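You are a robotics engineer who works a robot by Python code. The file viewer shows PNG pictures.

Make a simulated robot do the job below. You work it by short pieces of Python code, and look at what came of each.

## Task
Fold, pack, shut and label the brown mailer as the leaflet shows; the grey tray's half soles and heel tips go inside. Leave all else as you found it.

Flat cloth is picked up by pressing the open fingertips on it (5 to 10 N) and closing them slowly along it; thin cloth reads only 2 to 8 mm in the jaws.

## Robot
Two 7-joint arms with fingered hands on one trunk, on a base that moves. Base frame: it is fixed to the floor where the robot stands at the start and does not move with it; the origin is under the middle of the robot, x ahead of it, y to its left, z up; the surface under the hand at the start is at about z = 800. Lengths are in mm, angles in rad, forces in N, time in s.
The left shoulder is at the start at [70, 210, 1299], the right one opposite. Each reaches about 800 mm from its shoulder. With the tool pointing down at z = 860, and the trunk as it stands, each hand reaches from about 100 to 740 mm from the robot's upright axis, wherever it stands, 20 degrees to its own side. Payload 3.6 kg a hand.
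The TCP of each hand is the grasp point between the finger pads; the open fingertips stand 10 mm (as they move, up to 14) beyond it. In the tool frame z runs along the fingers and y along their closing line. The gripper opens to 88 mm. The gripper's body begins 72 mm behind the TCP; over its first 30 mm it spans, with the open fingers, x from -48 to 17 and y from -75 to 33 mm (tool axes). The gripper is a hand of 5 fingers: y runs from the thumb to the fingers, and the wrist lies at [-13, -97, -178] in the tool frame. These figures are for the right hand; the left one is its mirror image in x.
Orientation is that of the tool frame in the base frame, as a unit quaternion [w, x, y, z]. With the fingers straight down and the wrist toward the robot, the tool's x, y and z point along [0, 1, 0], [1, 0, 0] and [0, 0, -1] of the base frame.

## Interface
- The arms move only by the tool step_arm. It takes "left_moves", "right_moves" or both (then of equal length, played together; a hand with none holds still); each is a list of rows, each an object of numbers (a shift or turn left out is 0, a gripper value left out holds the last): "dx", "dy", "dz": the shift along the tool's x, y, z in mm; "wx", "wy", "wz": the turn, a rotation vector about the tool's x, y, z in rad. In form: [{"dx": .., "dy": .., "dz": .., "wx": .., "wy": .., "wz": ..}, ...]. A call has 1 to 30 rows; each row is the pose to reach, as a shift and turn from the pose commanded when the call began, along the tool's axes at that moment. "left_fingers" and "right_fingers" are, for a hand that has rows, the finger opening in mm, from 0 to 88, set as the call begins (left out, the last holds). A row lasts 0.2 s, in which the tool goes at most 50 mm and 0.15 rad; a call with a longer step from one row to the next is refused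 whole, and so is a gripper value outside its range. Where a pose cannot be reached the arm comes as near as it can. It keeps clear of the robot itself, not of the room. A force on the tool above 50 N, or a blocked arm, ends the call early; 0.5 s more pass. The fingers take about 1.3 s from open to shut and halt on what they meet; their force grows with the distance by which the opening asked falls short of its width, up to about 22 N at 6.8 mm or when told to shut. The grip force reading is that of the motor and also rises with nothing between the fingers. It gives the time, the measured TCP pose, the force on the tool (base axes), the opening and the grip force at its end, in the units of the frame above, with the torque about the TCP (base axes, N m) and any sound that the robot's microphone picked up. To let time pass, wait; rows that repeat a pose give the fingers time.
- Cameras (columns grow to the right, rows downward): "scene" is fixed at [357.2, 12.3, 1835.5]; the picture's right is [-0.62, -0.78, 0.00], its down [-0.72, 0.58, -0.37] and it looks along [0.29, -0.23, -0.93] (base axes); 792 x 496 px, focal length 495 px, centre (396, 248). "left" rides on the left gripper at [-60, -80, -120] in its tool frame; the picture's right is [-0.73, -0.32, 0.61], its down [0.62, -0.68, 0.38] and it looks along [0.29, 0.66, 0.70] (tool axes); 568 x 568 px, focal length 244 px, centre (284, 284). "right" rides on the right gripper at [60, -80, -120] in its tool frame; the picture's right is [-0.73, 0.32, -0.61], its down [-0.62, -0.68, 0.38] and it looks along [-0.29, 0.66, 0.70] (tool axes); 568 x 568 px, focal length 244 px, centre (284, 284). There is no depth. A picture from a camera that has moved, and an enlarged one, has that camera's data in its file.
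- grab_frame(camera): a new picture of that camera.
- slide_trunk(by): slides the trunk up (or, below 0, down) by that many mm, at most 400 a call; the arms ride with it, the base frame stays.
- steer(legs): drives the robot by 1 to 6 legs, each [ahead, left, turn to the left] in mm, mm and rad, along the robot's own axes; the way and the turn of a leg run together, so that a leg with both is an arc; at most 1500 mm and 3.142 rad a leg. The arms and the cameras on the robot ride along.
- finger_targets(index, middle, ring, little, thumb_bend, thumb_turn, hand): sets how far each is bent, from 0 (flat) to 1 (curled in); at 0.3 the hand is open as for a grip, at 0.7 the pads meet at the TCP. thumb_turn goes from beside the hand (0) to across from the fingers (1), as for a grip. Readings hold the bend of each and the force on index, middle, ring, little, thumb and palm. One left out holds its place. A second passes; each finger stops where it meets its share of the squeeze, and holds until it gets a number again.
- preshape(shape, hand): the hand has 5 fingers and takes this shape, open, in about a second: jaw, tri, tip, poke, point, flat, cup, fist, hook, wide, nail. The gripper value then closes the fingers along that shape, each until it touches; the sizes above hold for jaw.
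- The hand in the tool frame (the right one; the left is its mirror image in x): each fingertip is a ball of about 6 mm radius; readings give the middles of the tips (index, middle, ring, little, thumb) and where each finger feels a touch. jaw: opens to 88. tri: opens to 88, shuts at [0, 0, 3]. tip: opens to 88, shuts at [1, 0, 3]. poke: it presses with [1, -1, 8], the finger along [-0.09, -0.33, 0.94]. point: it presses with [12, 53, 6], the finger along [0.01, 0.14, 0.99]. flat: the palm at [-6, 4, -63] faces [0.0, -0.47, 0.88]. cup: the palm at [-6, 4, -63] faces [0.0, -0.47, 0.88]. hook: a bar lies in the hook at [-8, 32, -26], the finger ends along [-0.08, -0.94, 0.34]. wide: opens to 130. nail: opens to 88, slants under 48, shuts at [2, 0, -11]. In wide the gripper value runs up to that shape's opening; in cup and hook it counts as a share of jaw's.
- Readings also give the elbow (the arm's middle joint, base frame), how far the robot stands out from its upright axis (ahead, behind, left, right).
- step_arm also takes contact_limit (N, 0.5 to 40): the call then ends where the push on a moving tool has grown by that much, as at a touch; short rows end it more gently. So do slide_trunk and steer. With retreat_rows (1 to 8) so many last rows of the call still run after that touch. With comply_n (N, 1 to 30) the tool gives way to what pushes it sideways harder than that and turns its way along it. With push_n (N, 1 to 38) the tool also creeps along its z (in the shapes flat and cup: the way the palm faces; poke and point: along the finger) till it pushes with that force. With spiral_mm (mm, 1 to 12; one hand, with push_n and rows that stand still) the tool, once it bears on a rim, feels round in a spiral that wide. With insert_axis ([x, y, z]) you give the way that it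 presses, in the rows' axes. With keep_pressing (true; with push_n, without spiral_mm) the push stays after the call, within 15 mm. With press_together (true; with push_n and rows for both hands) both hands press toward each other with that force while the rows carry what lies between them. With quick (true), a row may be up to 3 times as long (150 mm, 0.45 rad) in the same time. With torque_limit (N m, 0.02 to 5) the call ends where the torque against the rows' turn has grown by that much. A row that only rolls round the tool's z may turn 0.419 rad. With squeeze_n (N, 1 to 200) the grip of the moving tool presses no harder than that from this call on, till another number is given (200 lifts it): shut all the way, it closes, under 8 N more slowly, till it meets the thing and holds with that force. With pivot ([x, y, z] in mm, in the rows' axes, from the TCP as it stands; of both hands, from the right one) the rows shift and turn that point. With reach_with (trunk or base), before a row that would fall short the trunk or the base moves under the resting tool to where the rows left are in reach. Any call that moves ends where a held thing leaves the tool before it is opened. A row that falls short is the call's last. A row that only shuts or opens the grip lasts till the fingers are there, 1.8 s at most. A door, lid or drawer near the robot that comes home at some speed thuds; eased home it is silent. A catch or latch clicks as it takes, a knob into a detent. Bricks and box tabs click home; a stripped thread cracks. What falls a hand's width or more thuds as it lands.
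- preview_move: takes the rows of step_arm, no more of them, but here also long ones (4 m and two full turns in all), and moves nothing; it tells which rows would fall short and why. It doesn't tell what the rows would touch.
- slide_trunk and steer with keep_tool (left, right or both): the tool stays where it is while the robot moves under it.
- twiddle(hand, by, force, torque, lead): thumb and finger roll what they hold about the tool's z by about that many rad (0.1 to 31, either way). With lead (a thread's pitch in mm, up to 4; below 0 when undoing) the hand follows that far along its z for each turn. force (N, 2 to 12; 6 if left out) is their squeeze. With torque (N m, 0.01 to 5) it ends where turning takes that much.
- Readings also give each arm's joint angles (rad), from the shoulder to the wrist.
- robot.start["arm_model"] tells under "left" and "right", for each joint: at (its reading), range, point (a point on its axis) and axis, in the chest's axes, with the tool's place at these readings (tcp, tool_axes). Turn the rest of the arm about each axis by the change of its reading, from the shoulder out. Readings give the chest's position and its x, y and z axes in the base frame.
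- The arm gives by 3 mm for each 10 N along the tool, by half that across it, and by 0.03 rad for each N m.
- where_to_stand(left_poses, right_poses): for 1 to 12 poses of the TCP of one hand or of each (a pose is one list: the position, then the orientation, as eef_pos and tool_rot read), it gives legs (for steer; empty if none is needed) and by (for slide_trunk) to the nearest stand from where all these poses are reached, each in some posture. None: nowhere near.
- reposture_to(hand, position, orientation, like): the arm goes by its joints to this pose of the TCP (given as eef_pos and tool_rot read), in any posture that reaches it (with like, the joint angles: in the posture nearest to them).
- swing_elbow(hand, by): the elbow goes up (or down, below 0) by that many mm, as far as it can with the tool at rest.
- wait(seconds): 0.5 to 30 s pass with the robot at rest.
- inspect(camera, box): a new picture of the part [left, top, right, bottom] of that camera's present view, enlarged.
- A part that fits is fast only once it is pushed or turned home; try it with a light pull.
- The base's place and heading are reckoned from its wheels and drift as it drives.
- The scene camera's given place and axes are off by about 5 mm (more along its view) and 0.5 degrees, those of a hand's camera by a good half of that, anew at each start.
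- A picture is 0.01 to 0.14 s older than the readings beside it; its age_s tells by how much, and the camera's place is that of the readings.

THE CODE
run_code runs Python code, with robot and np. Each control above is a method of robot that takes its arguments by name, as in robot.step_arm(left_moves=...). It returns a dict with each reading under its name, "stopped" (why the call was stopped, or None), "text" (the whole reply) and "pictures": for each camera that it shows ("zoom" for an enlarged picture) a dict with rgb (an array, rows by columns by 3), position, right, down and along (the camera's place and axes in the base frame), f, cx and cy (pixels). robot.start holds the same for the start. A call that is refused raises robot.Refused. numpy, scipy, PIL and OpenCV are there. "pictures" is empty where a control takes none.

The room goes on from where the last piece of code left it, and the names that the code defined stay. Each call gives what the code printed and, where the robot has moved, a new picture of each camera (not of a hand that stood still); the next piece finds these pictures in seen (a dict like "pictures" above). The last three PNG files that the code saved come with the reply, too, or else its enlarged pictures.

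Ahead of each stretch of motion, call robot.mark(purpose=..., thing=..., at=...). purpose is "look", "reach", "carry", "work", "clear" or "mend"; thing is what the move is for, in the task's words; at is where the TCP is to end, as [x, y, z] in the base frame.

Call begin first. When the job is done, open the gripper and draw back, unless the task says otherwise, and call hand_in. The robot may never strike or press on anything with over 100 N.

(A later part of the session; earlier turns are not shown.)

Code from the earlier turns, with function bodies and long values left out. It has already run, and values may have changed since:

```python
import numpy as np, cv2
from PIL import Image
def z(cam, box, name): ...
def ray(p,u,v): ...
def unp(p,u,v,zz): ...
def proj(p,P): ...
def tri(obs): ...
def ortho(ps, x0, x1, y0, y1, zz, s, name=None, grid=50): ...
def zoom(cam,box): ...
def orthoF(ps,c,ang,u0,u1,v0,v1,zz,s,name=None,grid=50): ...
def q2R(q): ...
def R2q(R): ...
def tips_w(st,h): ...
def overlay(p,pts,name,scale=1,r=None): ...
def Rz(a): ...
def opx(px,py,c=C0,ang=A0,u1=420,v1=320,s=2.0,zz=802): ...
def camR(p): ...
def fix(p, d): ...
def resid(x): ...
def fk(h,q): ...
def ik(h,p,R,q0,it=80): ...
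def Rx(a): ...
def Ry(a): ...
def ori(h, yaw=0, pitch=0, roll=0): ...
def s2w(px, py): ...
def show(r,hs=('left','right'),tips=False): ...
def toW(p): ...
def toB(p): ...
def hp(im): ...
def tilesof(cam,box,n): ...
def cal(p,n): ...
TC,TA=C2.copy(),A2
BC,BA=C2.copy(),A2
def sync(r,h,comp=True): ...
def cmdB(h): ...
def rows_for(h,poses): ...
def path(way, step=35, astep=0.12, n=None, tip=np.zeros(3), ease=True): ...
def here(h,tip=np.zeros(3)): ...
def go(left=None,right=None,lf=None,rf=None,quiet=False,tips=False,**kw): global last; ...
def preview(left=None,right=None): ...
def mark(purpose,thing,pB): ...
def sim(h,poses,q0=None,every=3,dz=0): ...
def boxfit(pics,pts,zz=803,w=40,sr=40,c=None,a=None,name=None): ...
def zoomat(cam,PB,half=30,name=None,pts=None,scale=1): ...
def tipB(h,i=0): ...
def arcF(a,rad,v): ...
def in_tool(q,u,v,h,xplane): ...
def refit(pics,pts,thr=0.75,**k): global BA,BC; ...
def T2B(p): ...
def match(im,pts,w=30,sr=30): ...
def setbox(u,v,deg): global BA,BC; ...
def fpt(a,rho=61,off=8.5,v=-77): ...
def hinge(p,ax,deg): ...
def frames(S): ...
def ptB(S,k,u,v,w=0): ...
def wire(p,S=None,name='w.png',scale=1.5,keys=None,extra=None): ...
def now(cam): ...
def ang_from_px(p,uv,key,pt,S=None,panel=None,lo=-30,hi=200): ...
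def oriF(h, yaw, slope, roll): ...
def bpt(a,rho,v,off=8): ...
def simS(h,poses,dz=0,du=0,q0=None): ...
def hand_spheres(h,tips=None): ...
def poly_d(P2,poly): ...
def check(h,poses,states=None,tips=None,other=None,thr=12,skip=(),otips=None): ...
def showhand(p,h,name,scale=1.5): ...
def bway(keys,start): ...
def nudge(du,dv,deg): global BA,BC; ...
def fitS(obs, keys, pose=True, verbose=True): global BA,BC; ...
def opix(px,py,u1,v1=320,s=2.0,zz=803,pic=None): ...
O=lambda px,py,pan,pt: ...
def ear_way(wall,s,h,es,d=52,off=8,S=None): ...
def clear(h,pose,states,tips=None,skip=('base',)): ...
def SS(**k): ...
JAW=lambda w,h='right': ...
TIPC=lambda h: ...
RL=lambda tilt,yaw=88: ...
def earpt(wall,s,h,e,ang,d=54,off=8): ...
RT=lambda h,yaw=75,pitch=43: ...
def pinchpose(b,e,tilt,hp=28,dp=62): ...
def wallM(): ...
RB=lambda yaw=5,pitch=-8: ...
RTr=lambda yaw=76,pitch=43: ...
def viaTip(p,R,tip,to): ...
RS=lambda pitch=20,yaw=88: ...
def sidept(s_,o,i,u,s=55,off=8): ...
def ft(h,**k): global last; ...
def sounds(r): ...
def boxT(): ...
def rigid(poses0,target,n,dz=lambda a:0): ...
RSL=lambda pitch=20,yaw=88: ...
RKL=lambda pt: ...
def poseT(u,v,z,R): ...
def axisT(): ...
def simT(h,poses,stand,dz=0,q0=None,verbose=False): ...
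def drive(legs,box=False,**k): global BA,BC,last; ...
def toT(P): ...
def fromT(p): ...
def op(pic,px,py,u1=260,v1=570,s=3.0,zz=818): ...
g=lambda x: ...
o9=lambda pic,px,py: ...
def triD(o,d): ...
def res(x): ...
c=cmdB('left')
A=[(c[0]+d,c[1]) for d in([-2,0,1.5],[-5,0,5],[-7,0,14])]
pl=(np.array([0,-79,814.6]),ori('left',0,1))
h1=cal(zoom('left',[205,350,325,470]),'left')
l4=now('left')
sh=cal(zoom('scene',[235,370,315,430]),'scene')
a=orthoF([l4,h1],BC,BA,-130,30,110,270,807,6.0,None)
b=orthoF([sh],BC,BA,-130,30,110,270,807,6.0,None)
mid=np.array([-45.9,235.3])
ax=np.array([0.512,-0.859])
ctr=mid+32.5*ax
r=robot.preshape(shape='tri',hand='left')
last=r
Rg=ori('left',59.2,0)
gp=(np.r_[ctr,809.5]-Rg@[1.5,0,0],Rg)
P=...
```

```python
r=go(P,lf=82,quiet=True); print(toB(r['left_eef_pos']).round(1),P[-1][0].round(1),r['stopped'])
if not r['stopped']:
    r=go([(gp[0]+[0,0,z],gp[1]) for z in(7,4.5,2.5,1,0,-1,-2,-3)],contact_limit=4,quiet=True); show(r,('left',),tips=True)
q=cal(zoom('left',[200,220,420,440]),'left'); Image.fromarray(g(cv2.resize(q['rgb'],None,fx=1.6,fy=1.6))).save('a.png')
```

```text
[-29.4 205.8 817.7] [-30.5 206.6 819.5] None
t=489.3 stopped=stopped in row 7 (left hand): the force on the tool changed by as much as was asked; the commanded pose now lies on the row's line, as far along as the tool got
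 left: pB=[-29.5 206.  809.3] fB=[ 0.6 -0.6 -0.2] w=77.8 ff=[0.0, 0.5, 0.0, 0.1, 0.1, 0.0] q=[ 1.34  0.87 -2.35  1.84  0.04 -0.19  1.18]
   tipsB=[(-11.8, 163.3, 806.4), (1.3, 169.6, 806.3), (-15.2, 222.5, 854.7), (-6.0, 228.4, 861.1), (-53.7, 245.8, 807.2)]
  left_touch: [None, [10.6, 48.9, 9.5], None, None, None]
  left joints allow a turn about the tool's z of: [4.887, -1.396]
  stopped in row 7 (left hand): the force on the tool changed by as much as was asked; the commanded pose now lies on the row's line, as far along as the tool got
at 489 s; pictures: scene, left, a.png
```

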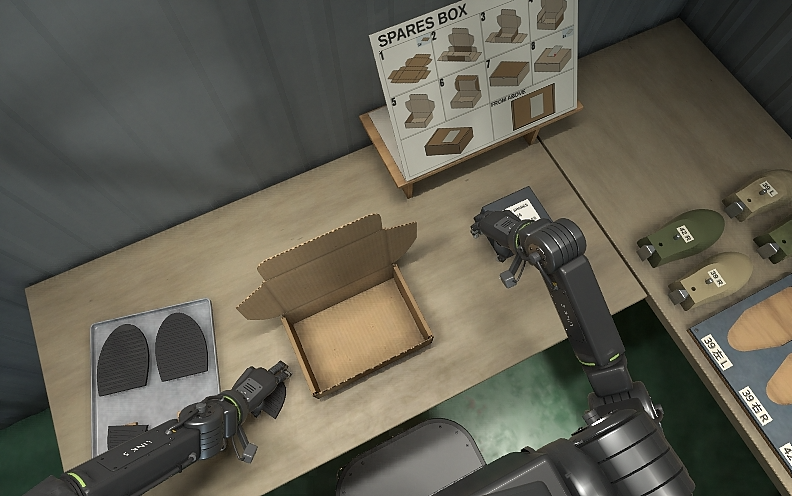

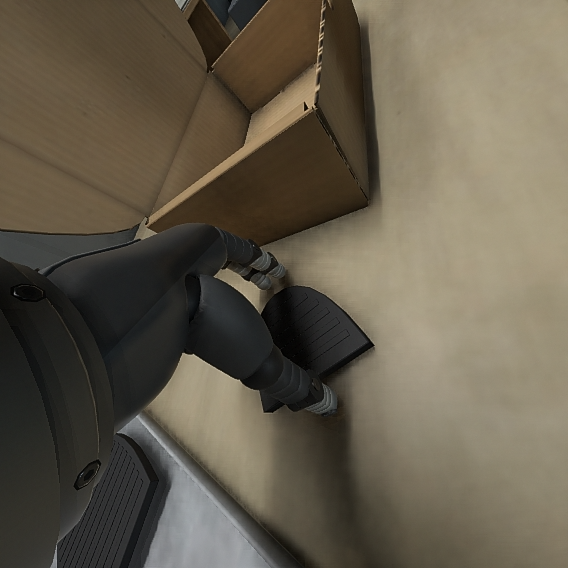

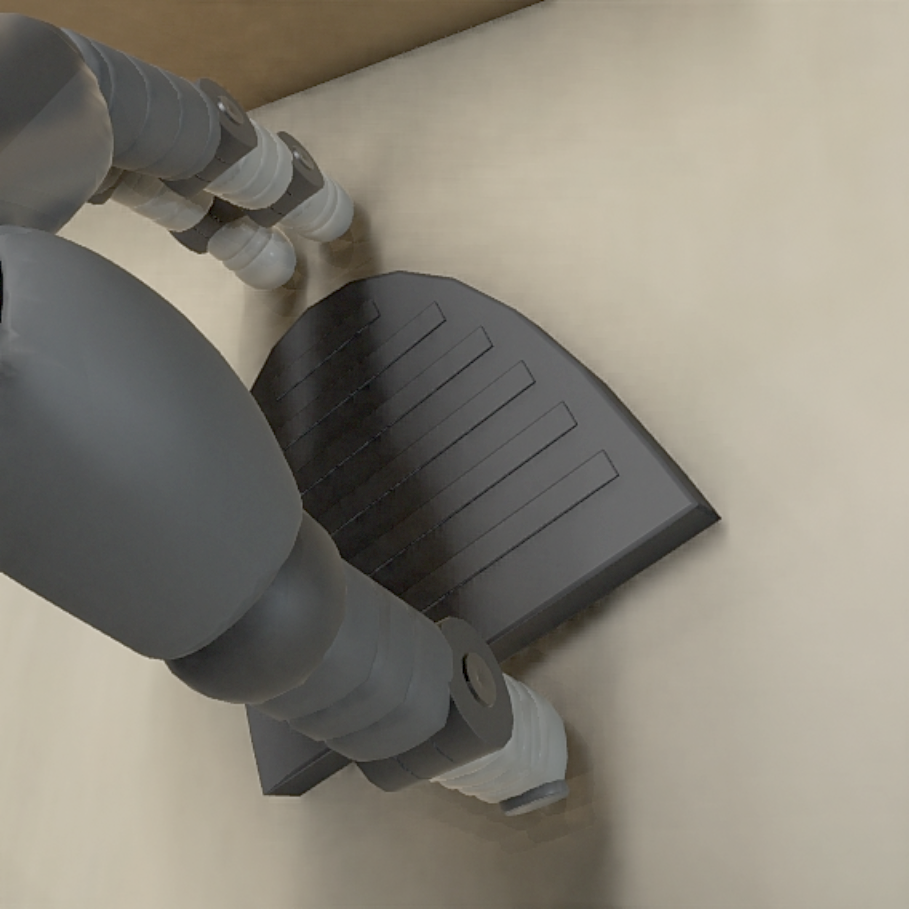

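```python
c=cmdB('left')
r=go([(c[0],ori('left',59.2,0.7))]*6,lf=0,squeeze_n=10,push_n=3,quiet=True); show(r,('left',),tips=True); print(r['left_fingertips'])
q=cal(zoom('left',[200,220,420,440]),'left'); Image.fromarray(g(cv2.resize(q['rgb'],None,fx=1.6,fy=1.6))).save('a.png')
```

```text
t=491.1 stopped=None
 left: pB=[-29.7 206.1 809.2] fB=[-0.1  0.8  4.1] w=58.9 ff=[5.2, 5.4, 0.0, 0.0, 13.3, 0.0] q=[ 1.34  0.87 -2.34  1.83  0.03 -0.18  1.17]
   tipsB=[(-18.7, 171.9, 805.8), (-4.5, 178.3, 806.2), (-15.1, 222.6, 858.9), (-7.4, 227.1, 864.5), (-48.8, 237.8, 806.9)]
  left_mean force: [-0.08, 0.19, 2.88]
  left_touch: [[-6.5, 32.0, 4.1], [7.0, 32.9, 3.7], None, None, [-0.3, -34.9, 4.4]]
  right_mean force: [-0.14, 0.14, -0.07]
  left joints allow a turn about the tool's z of: [4.887, -1.396]
[[-7.9, 35.0, 3.7], [7.6, 36.8, 3.4], [21.2, -6.3, -49.7], [30.1, -6.3, -55.2], [-0.4, -37.0, 2.0]]
at 491 s; pictures: scene, left, a.png
```

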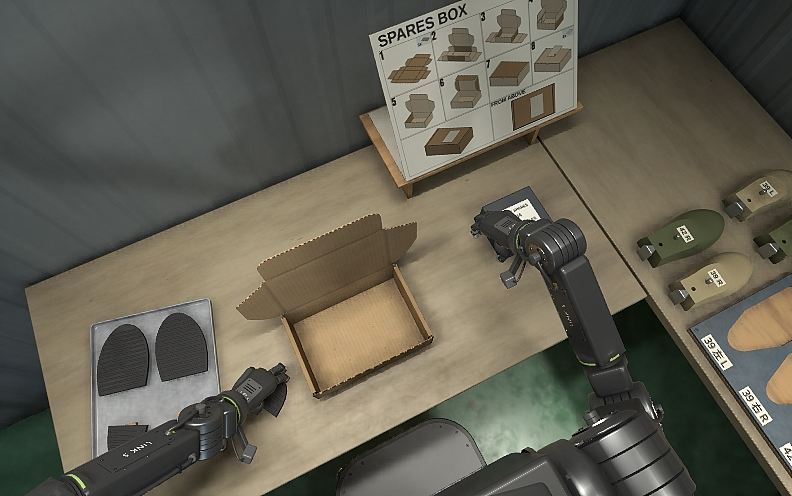

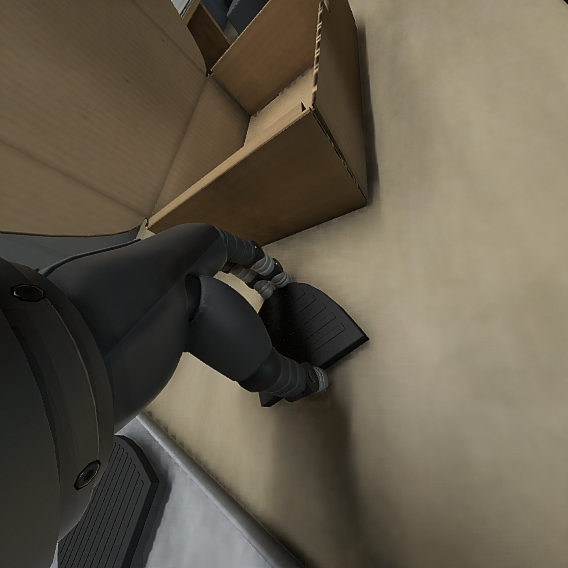

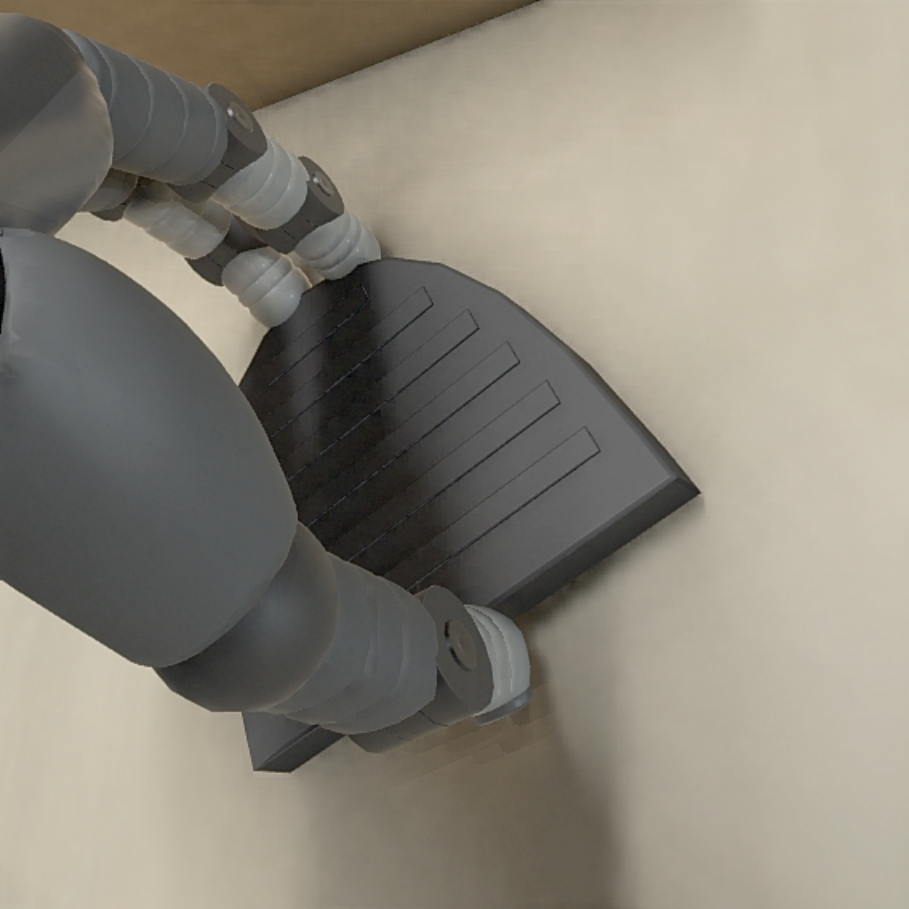

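```python
c=cmdB('left')
mark('carry','heel tip',[0,-70,814])
r=go([(c[0]+[0,0,z],c[1]) for z in(3,9,16,20)],quiet=True); show(r,('left',),tips=True); print(r['left_fingertips'])
q=cal(zoom('left',[200,220,420,440]),'left'); Image.fromarray(g(cv2.resize(q['rgb'],None,fx=1.6,fy=1.6))).save('a.png')
```

```text
t=492.4 stopped=None
 left: pB=[-30.1 207.3 829. ] fB=[-0.6  0.2 -1.2] w=58.3 ff=[5.0, 5.1, 0.1, 0.0, 10.1, 0.0] q=[ 1.42  0.89 -2.4   1.9   0.06 -0.19  1.16]
   tipsB=[(-17.5, 173.9, 825.0), (-4.9, 179.4, 826.0), (-14.5, 222.0, 883.8), (-6.6, 228.1, 888.3), (-48.7, 238.3, 826.9)]
  left_touch: [[-5.8, 31.0, 2.8], [7.4, 32.3, 3.2], None, None, [0.1, -32.1, 1.7]]
  left joints allow a turn about the tool's z of: [4.887, -1.396]
[[-6.2, 35.1, 4.4], [7.5, 36.8, 3.4], [21.1, -4.2, -54.8], [31.0, -5.4, -59.2], [-0.4, -36.2, 1.7]]
at 492 s; pictures: scene, left, a.png
```

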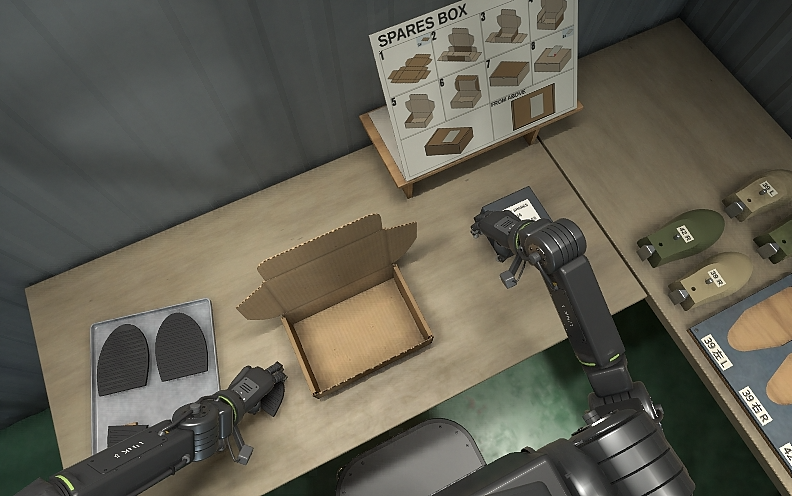

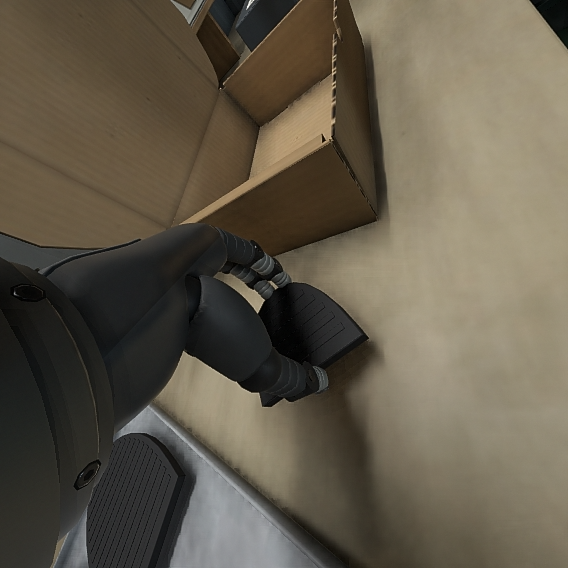

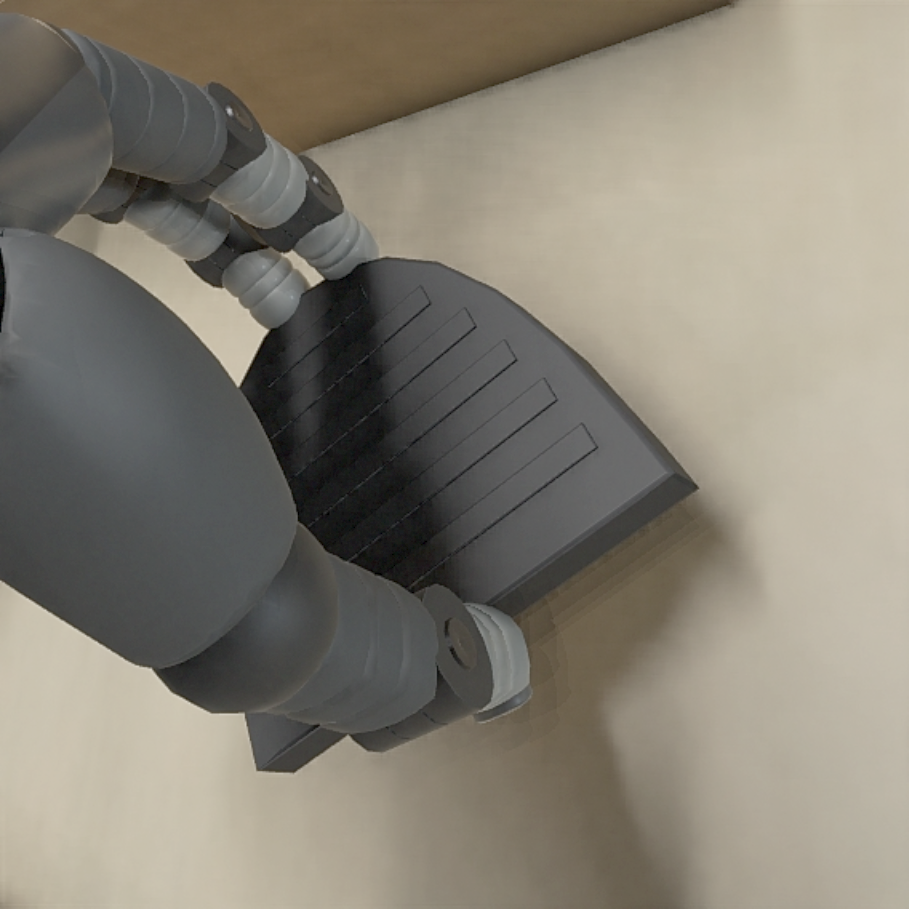

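```python
sync(last,'left')
pl=(np.array([0,-73,813.0]),ori('left',18,0.7))
c=here('left')
P=path([c,((-28,203,880),c[1]),((-15,140,903),ori('left',45)),((0,0,900),ori('left',25)),((0,-66,872),pl[1]),((0,-73,840),pl[1]),(pl[0]+[0,0,5],pl[1])],step=32)+[(pl[0]+[0,0,1.5],pl[1]),pl]
check('left',P); simS('left',P); print(len(P))
print([tuple(p[0].round()) for p in P[:8]])
```

```text
left 17 rows: {'table': (2.7, 16, 'index tip'), 'base': (-0.3, 16, 'index tip')}
left dz 0 du 0 err [0. 0.] min [ 0.63  0.1  -2.3   1.49  0.03 -1.3   0.19] max [ 1.41  1.1  -1.36  2.12  0.9  -0.24  1.45]
17
[(np.float64(-30.0), np.float64(207.0), np.float64(853.0)), (np.float64(-29.0), np.float64(204.0), np.float64(874.0)), (np.float64(-26.0), np.float64(196.0), np.float64(888.0)), (np.float64(-20.0), np.float64(170.0), np.float64(898.0)), (np.float64(-15.0), np.float64(139.0), np.float64(903.0)), (np.float64(-11.0), np.float64(111.0), np.float64(903.0)), (np.float64(-6.0), np.float64(82.0), np.float64(903.0)), (np.float64(-3.0), np.float64(51.0), np.float64(902.0))]
at 492 s; pictures: none, as the robot has not moved
```

```python
mark('carry','heel tip',pl[0])
r=go(P,quiet=True); show(r,('left',),tips=True)
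st2=tilesof('scene',[80,285,240,490],(2,3))
orthoF(st2,TC,TA,-130,260,220,570,822,3.0,'o.png',grid=25);
```

```text
t=497.1 stopped=None
 left: pB=[  0.1 -73.1 813.2] fB=[-0.6 -0.3  0.2] w=57.9 ff=[5.5, 5.7, 0.0, 0.1, 10.3, 0.0] q=[ 1.06  0.04 -1.99  1.49  0.32 -1.12  1.68]
   tipsB=[(31.5, -89.9, 809.2), (36.4, -78.1, 810.9), (2.9, -51.4, 867.9), (3.9, -41.8, 872.4), (-34.4, -62.1, 811.0)]
  left_touch: [[-5.0, 32.1, 3.1], [6.8, 32.1, 3.1], None, None, [-0.3, -31.9, 1.9]]
  left joints allow a turn about the tool's z of: [1.222, -0.873]
at 497 s; pictures: scene, left, o.png
```

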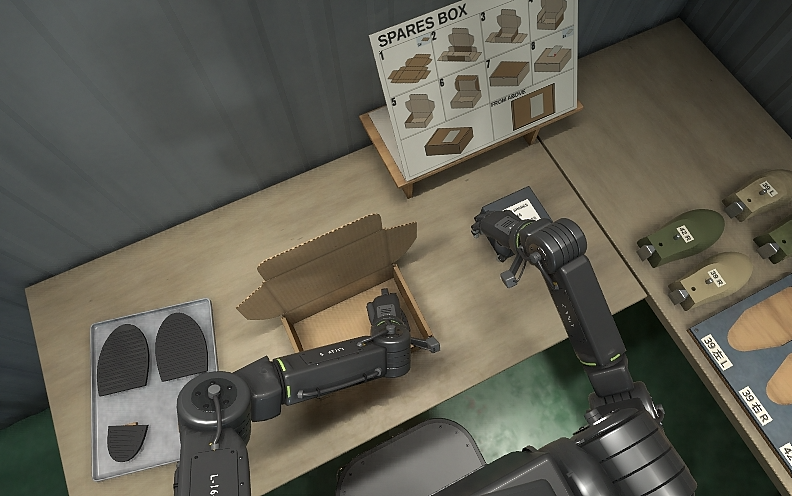

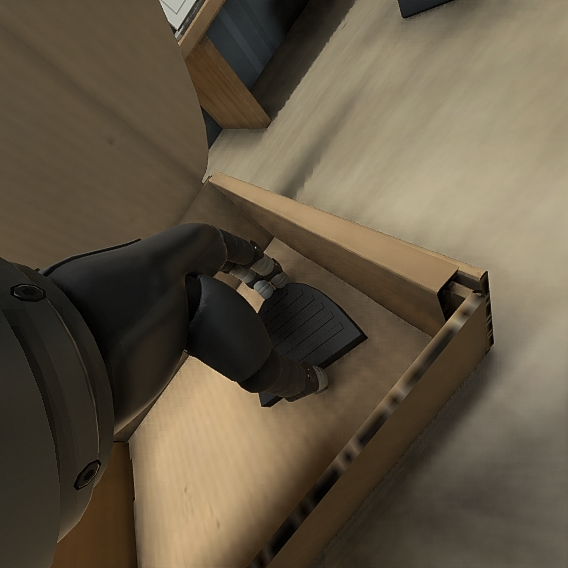

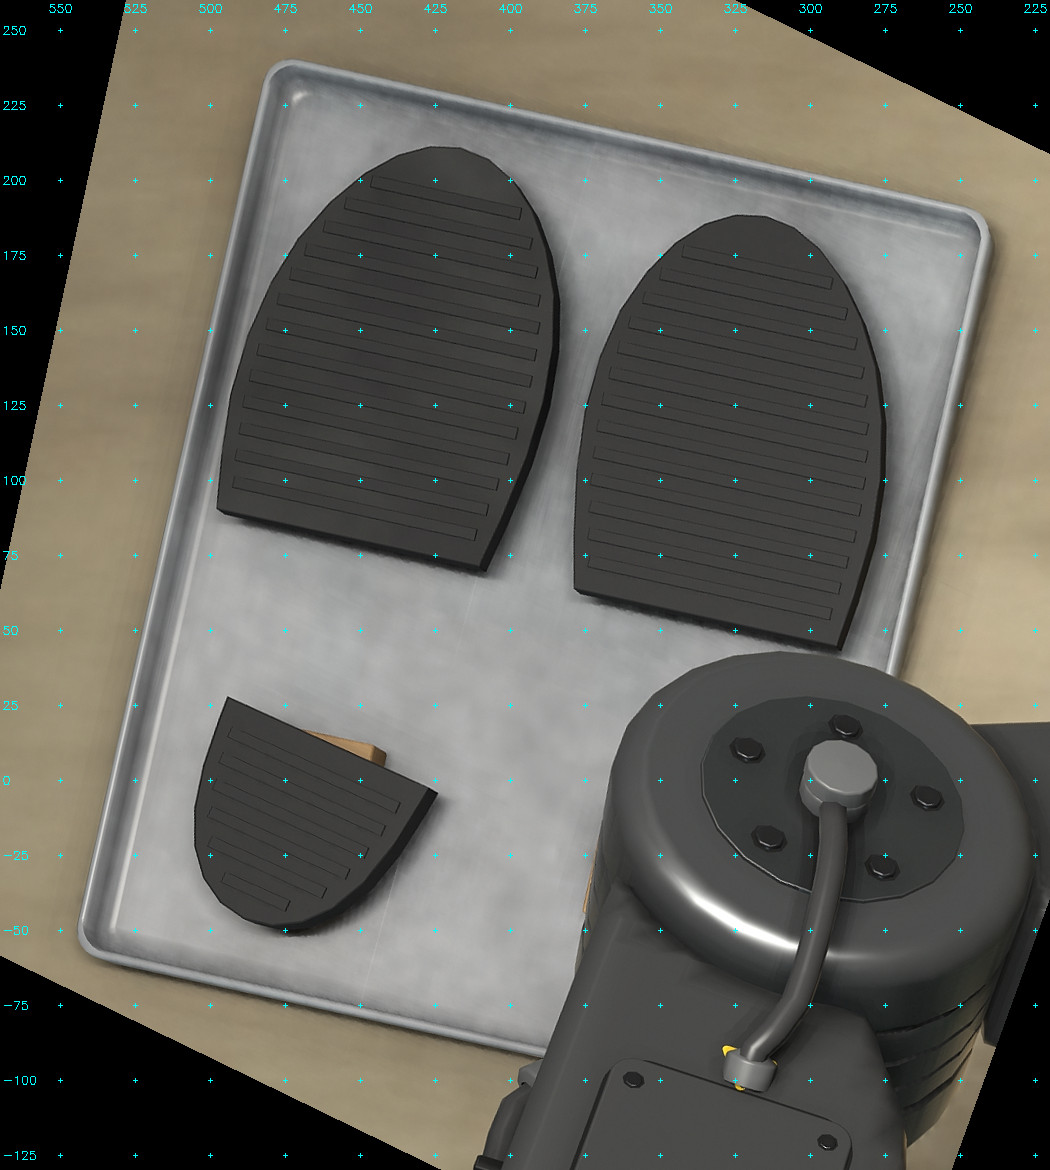

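```python
Rg=ori('left',24.5,1.2)
gT=np.array([-17.3,473.8,825.3]); gp=poseT(*(gT-Rg@[0.5,0,0]),Rg)
c=here('left')
A=[(c[0]+[0,0,z],c[1]) for z in(0,0.3,1.5,8)]
P=A+path([A[-1],(c[0]+[0,2,55],c[1]),((0,-30,900),c[1]),((0,150,912),c[1]),((3,400,895),gp[1]),(gp[0]+[0,0,20],gp[1])],step=42)
TRI=lambda w:[[-6.6,6+w/2,3],[8,6+w/2,3.4],[21,-6,-45],[31,-7,-50],[0,-6-w/2,2]]
check('left',P,tips=TRI(82)); simS('left',P+[gp]); print(len(P))
mark('reach','heel tip',gp[0])
r=go(P,lf=82,quiet=True); show(r,('left',))
print(P[-1][0].round(1))
l5=now('left'); h2=cal(zoom('left',[200,220,420,440]),'left')
tp=[toW(gp[0]+gp[1]@t) for t in np.array(TRI(66))[[0,1,4]]]
overlay(dict(h2,rgb=g(h2['rgb'])),tp,'a.png',1.6,6)
a=orthoF(st2,TC,TA,-65,45,410,520,824.3,8.0); b=orthoF([l5,h2],TC,TA,-65,45,410,520,824.3,8.0)
Image.fromarray(np.hstack([g(a),g(b)])).save('o.png'); print(toT(l5['position']))
```

```text
left 23 rows: {'table': (3.4, 0, 'thumb tip'), 'tray': (9.3, 22, 'thumb tip'), 'base': (0.4, 0, 'thumb tip')}
left dz 0 du 0 err [0.03 0.  ] min [ 0.11  0.1  -1.75  1.44  0.05 -1.37 -0.84] max [ 1.08  1.45 -0.72  2.19  1.96 -0.28  1.47]
23
t=504.0 stopped=None
 left: pB=[  4.7 485.5 844.5] fB=[-0.3 -0.8 -0.2] w=81.0 ff=[0.0, 0.0, 0.0, 0.0, 0.1, 0.1] q=[ 1.    1.4  -1.81  1.52  2.39 -0.2  -1.1 ]
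  left joints allow a turn about the tool's z of: [1.571, 0.0]
[  4.  487.  845.3]
[-117.535  452.581  962.075]
at 504 s; pictures: scene, left, a.png, o.png
```

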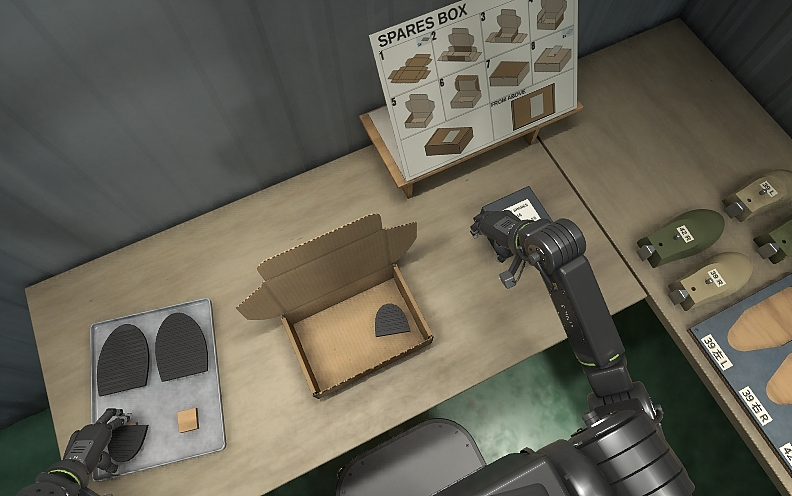

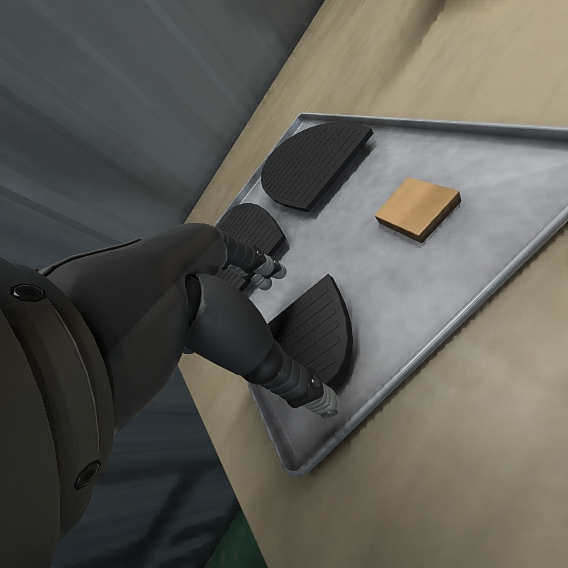

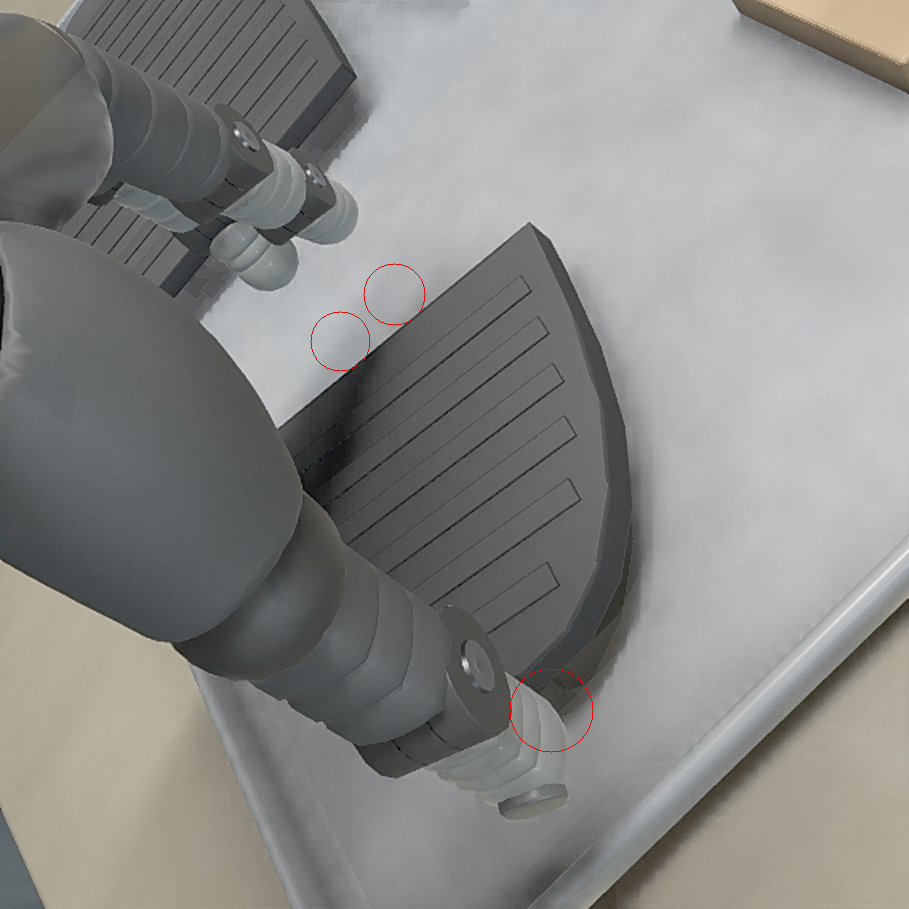

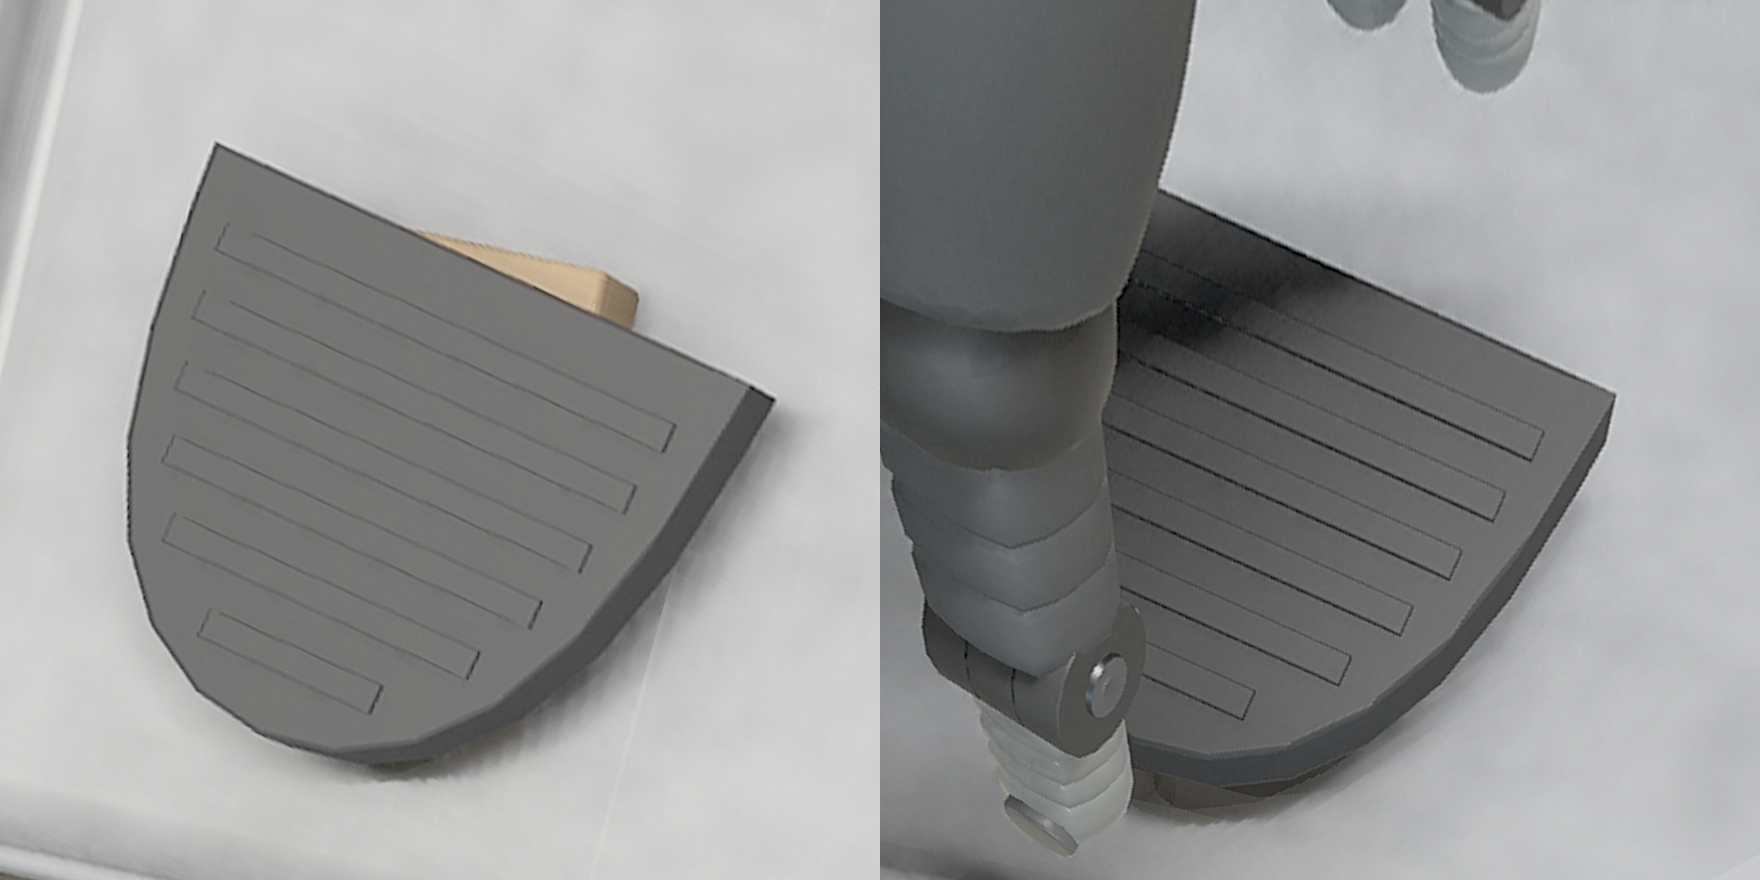

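```python
sync(last,'left')
Rg=ori('left',24.5,2)
gT=np.array([-17.9,475.0,823.6]); gp=poseT(*(gT-Rg@[0.5,0,0]),Rg)
r=go([(gp[0]+[0,0,z],gp[1]) for z in(15,8,3,1,0,0)],quiet=True); print(toB(r['left_eef_pos']).round(1),gp[0].round(1),r['left_finger forces'])
r=go([gp]*5,lf=0,squeeze_n=10,quiet=True); show(r,('left',),tips=True); print(r['left_fingertips'])
q=cal(zoom('left',[200,220,420,440]),'left'); Image.fromarray(g(cv2.resize(q['rgb'],None,fx=1.6,fy=1.6))).save('a.png')
l6=now('left'); l7=cal(zoom('left',[200,100,400,300]),'left')
```

```text
[  3.  486.7 824.1] [  3.4 488.2 823.6] [0.0, 0.0, 0.0, 0.1, 0.0, 0.1]
t=507.5 stopped=None
 left: pB=[  3.  486.6 824. ] fB=[-0.4  0.4  0.1] w=63.3 ff=[1.2, 6.7, 0.0, 0.0, 8.1, 0.1] q=[ 0.7   1.35 -1.51  1.45  2.51 -0.21 -1.27]
   tipsB=[(36.8, 463.6, 821.0), (41.8, 478.3, 822.4), (4.3, 510.0, 876.1), (9.3, 518.7, 881.7), (-27.8, 500.6, 819.8)]
  left_mean force: [-0.1, -0.05, 0.18]
  left_touch: [[-6.6, 35.8, 3.0], [6.7, 35.5, 3.7], None, None, [0.1, -29.5, 3.1]]
  right_mean force: [-0.01, -0.11, -0.04]
  left joints allow a turn about the tool's z of: [1.571, -0.175]
[[-6.7, 40.2, 4.4], [8.8, 38.6, 2.9], [21.7, -6.8, -52.4], [31.7, -5.7, -58.0], [-0.2, -33.9, 3.0]]
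at 508 s; pictures: scene, left, a.png
```

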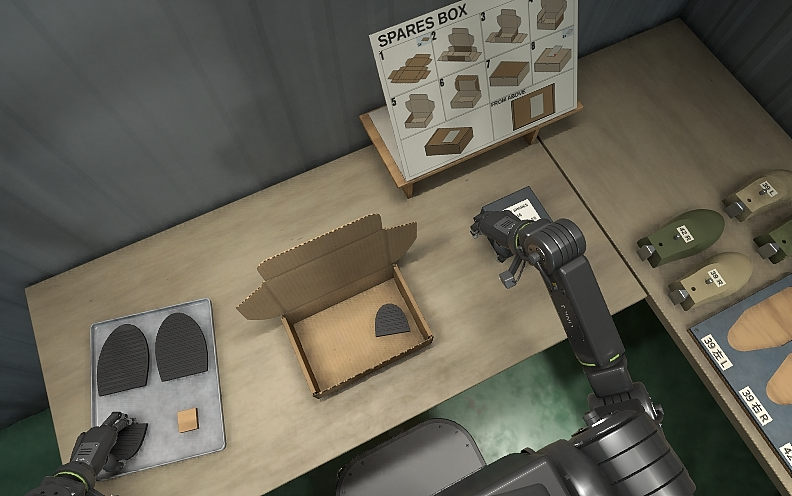

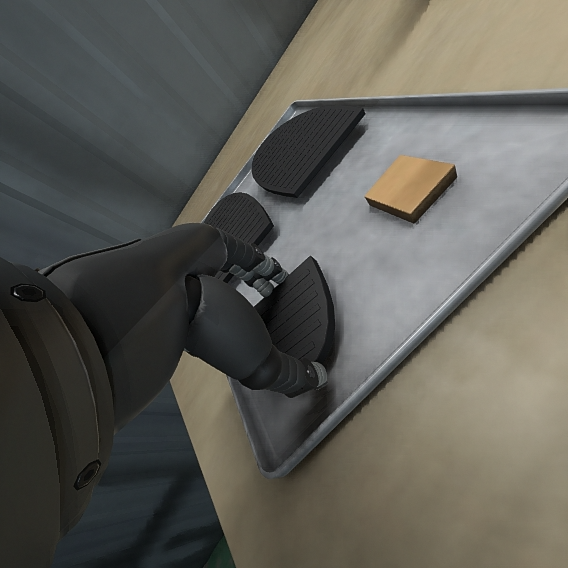

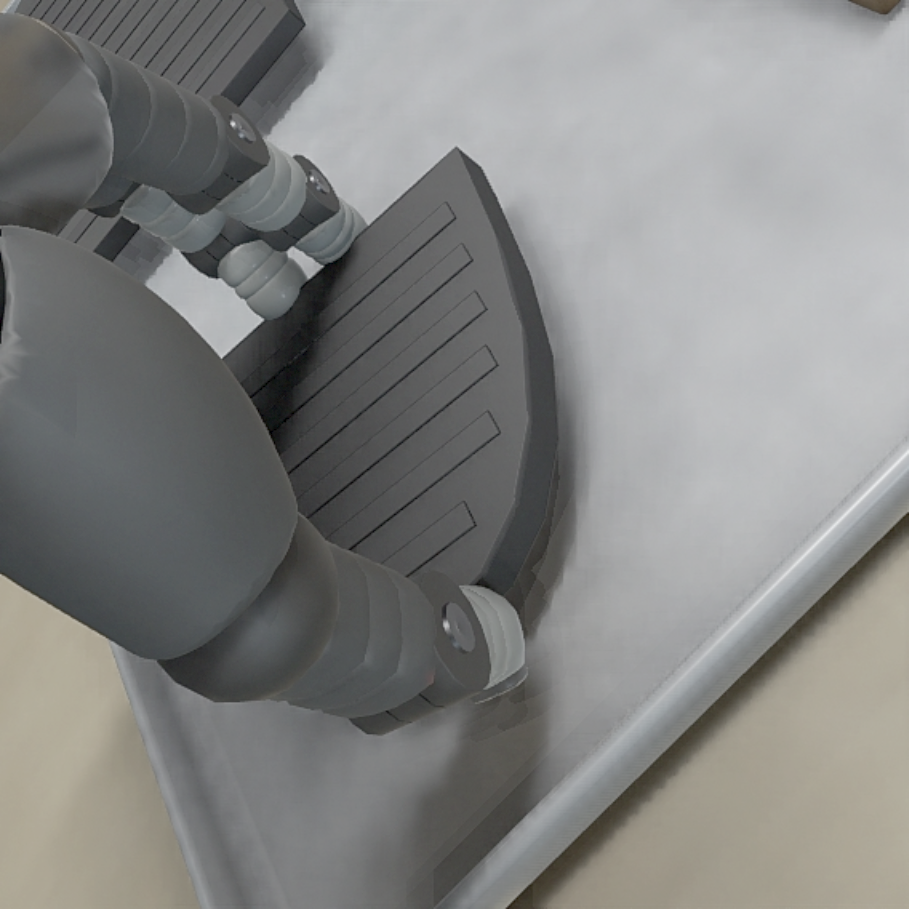

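```python
c=cmdB('left')
mark('carry','heel tip',[0,-70,821])
r=go([(c[0]+[0,0,z],c[1]) for z in(2,7,13,16)],quiet=True); show(r,('left',)); print(r['left_fingertips'])
q=cal(zoom('left',[200,220,420,440]),'left'); Image.fromarray(g(cv2.resize(q['rgb'],None,fx=1.6,fy=1.6))).save('a.png')
sb=cal(zoom('scene',[270,260,440,400]),'scene'); orthoF([sb],BC,BA,-100,100,-140,140,811,4.0,'o.png',grid=20);
```

```text
t=508.7 stopped=None
 left: pB=[  2.5 488.3 839.3] fB=[-0.3 -0.6 -0.5] w=63.3 ff=[1.3, 6.7, 0.0, 0.0, 7.9, 0.0] q=[ 0.77  1.39 -1.56  1.49  2.44 -0.22 -1.18]
  left_touch: [[-7.0, 34.8, 3.0], [6.9, 34.8, 3.0], None, None, [-0.4, -30.4, 2.5]]
  left joints allow a turn about the tool's z of: [1.396, 0.0]
[[-6.7, 40.2, 4.4], [8.8, 38.6, 2.9], [20.4, -4.7, -55.3], [30.8, -4.9, -58.9], [-0.2, -33.9, 3.0]]
at 509 s; pictures: scene, left, a.png, o.png
```

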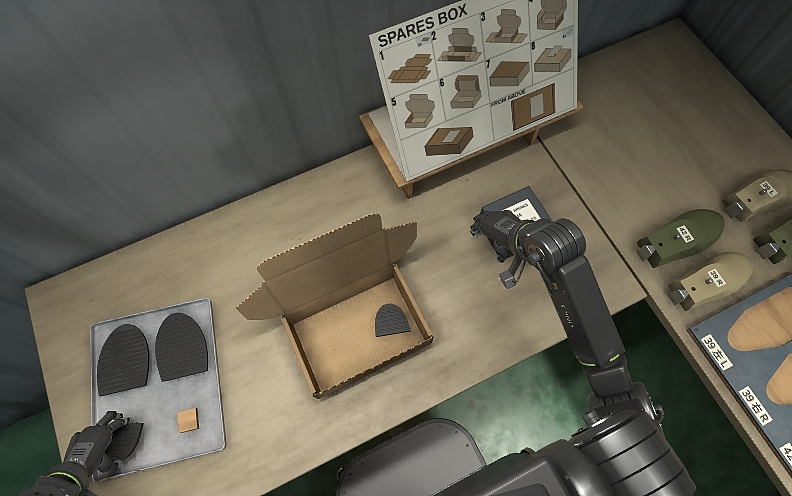

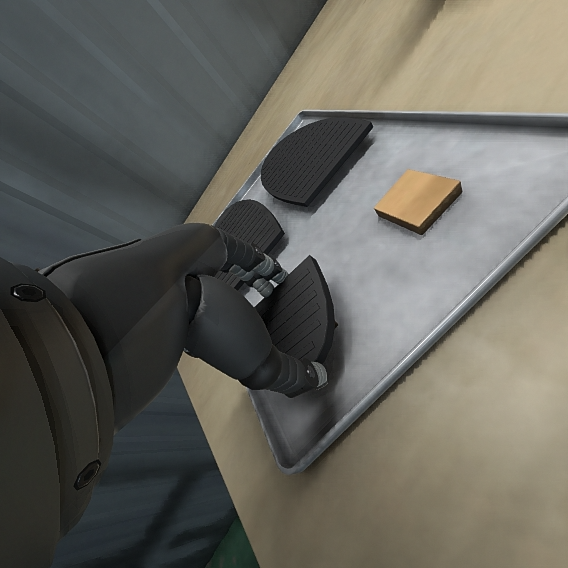

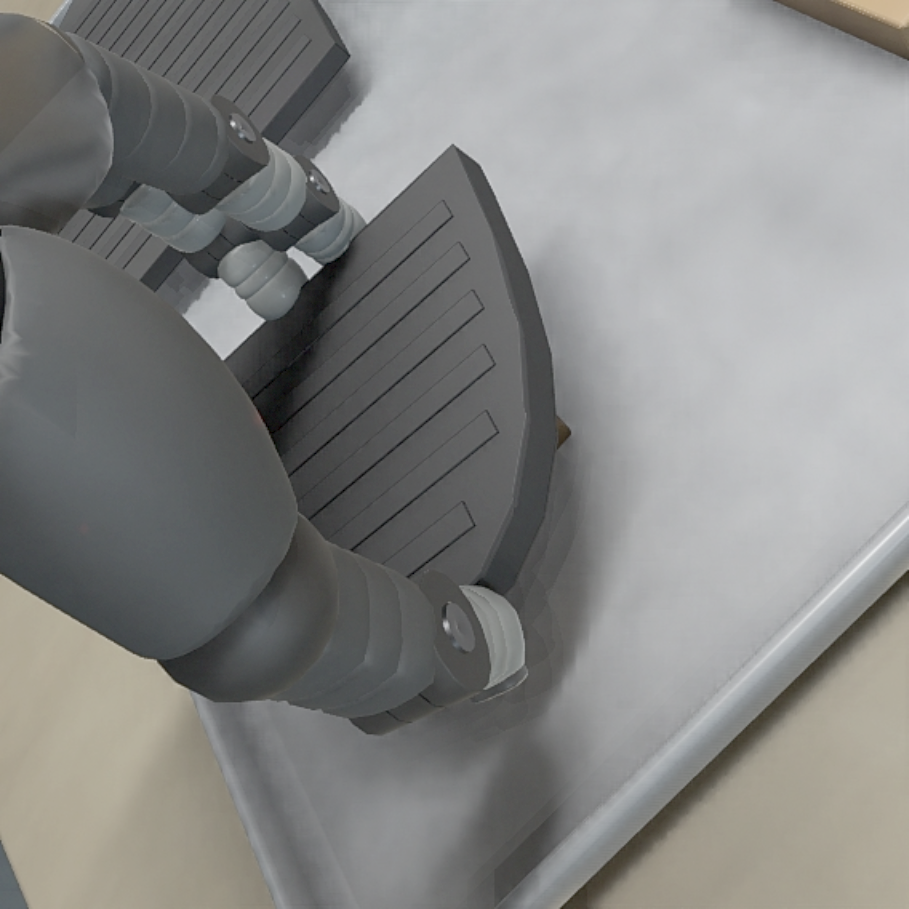

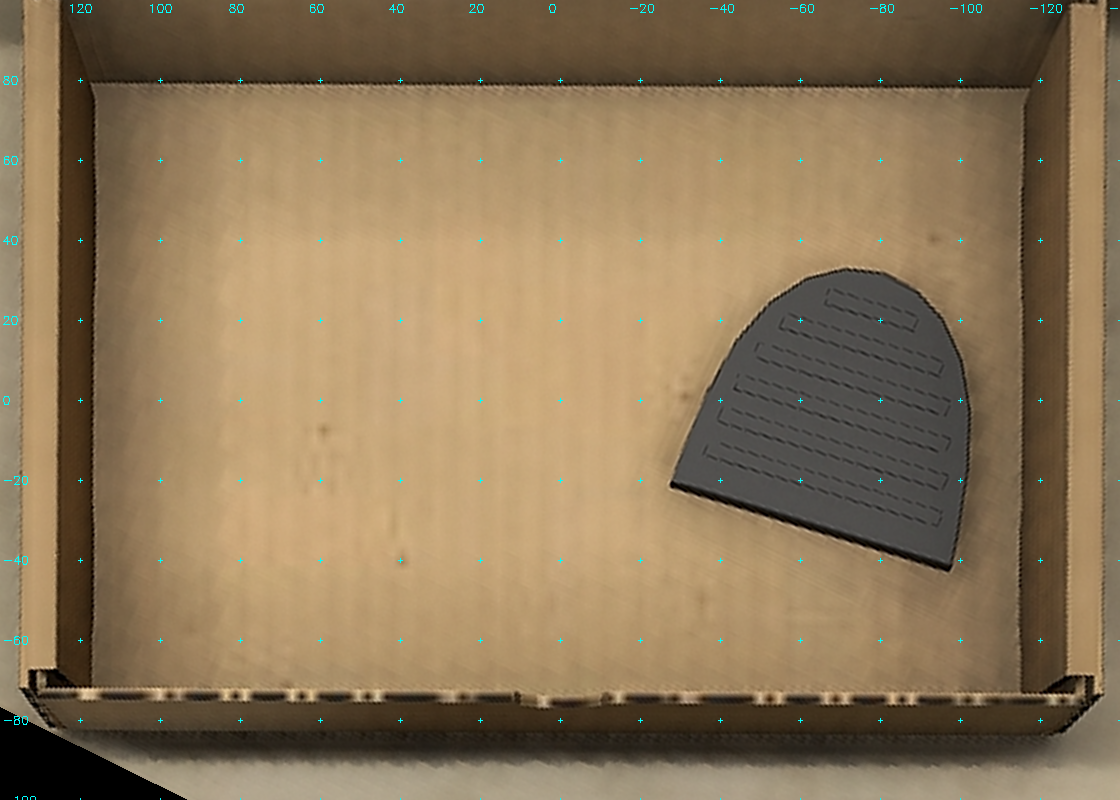

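```python
pl=(np.array([-9,-65,822.0]),ori('left',2,2))
c=here('left')
P=path([c,(c[0]+[0,-35,35],c[1]),((0,330,898),ori('left',20,2)),((-4,150,904),ori('left',12,2)),((-8,0,900),ori('left',5,2)),((-9,-58,875),pl[1]),((-9,-65,848),pl[1]),(pl[0]+[0,0,5],pl[1])],step=38)+[(pl[0]+[0,0,1.5],pl[1]),pl]
check('left',P); simS('left',P); print(len(P)); preview(left=P)
mark('carry','heel tip',pl[0])
r=go(P,quiet=True); show(r,('left',),tips=True)
```

```text
left 22 rows: {'table': (10.8, 21, 'thumb tip'), 'base': (7.8, 21, 'thumb tip')}
left dz 0 du 0 err [0.01 0.  ] min [ 0.42 -0.01 -2.04  1.49  0.13 -1.41 -0.76] max [ 1.32  1.45 -1.03  2.19  2.01 -0.22  2.  ]
22
every row is in reach
left fingertips at the last pose, as now bent (base frame): [[596.0, -128.0, 819.0], [599.0, -113.0, 821.0], [558.0, -90.0, 878.0], [559.0, -80.0, 881.0], [526.0, -103.0, 818.0]]
t=512.0 stopped=stopped in row 15 (left hand): the held thing left the tool; the commanded pose is now the measured one
 left: pB=[ -8.5  98.5 905.2] fB=[ 0.2 -0.2  0. ] w=35.1 ff=[0.0, 0.0, 0.0, 0.0, 0.0, 0.0] q=[ 0.87  0.67 -1.56  2.14  0.21 -1.36  1.41]
   tipsB=[(22.5, 86.3, 903.2), (13.5, 103.3, 903.1), (-11.6, 120.8, 951.6), (-12.4, 129.9, 958.3), (-26.3, 101.5, 903.6)]
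  left joints allow a turn about the tool's z of: [1.222, 0.0]
  stopped in row 15 (left hand): the held thing left the tool; the commanded pose is now the measured one
at 512 s; pictures: scene, left
```

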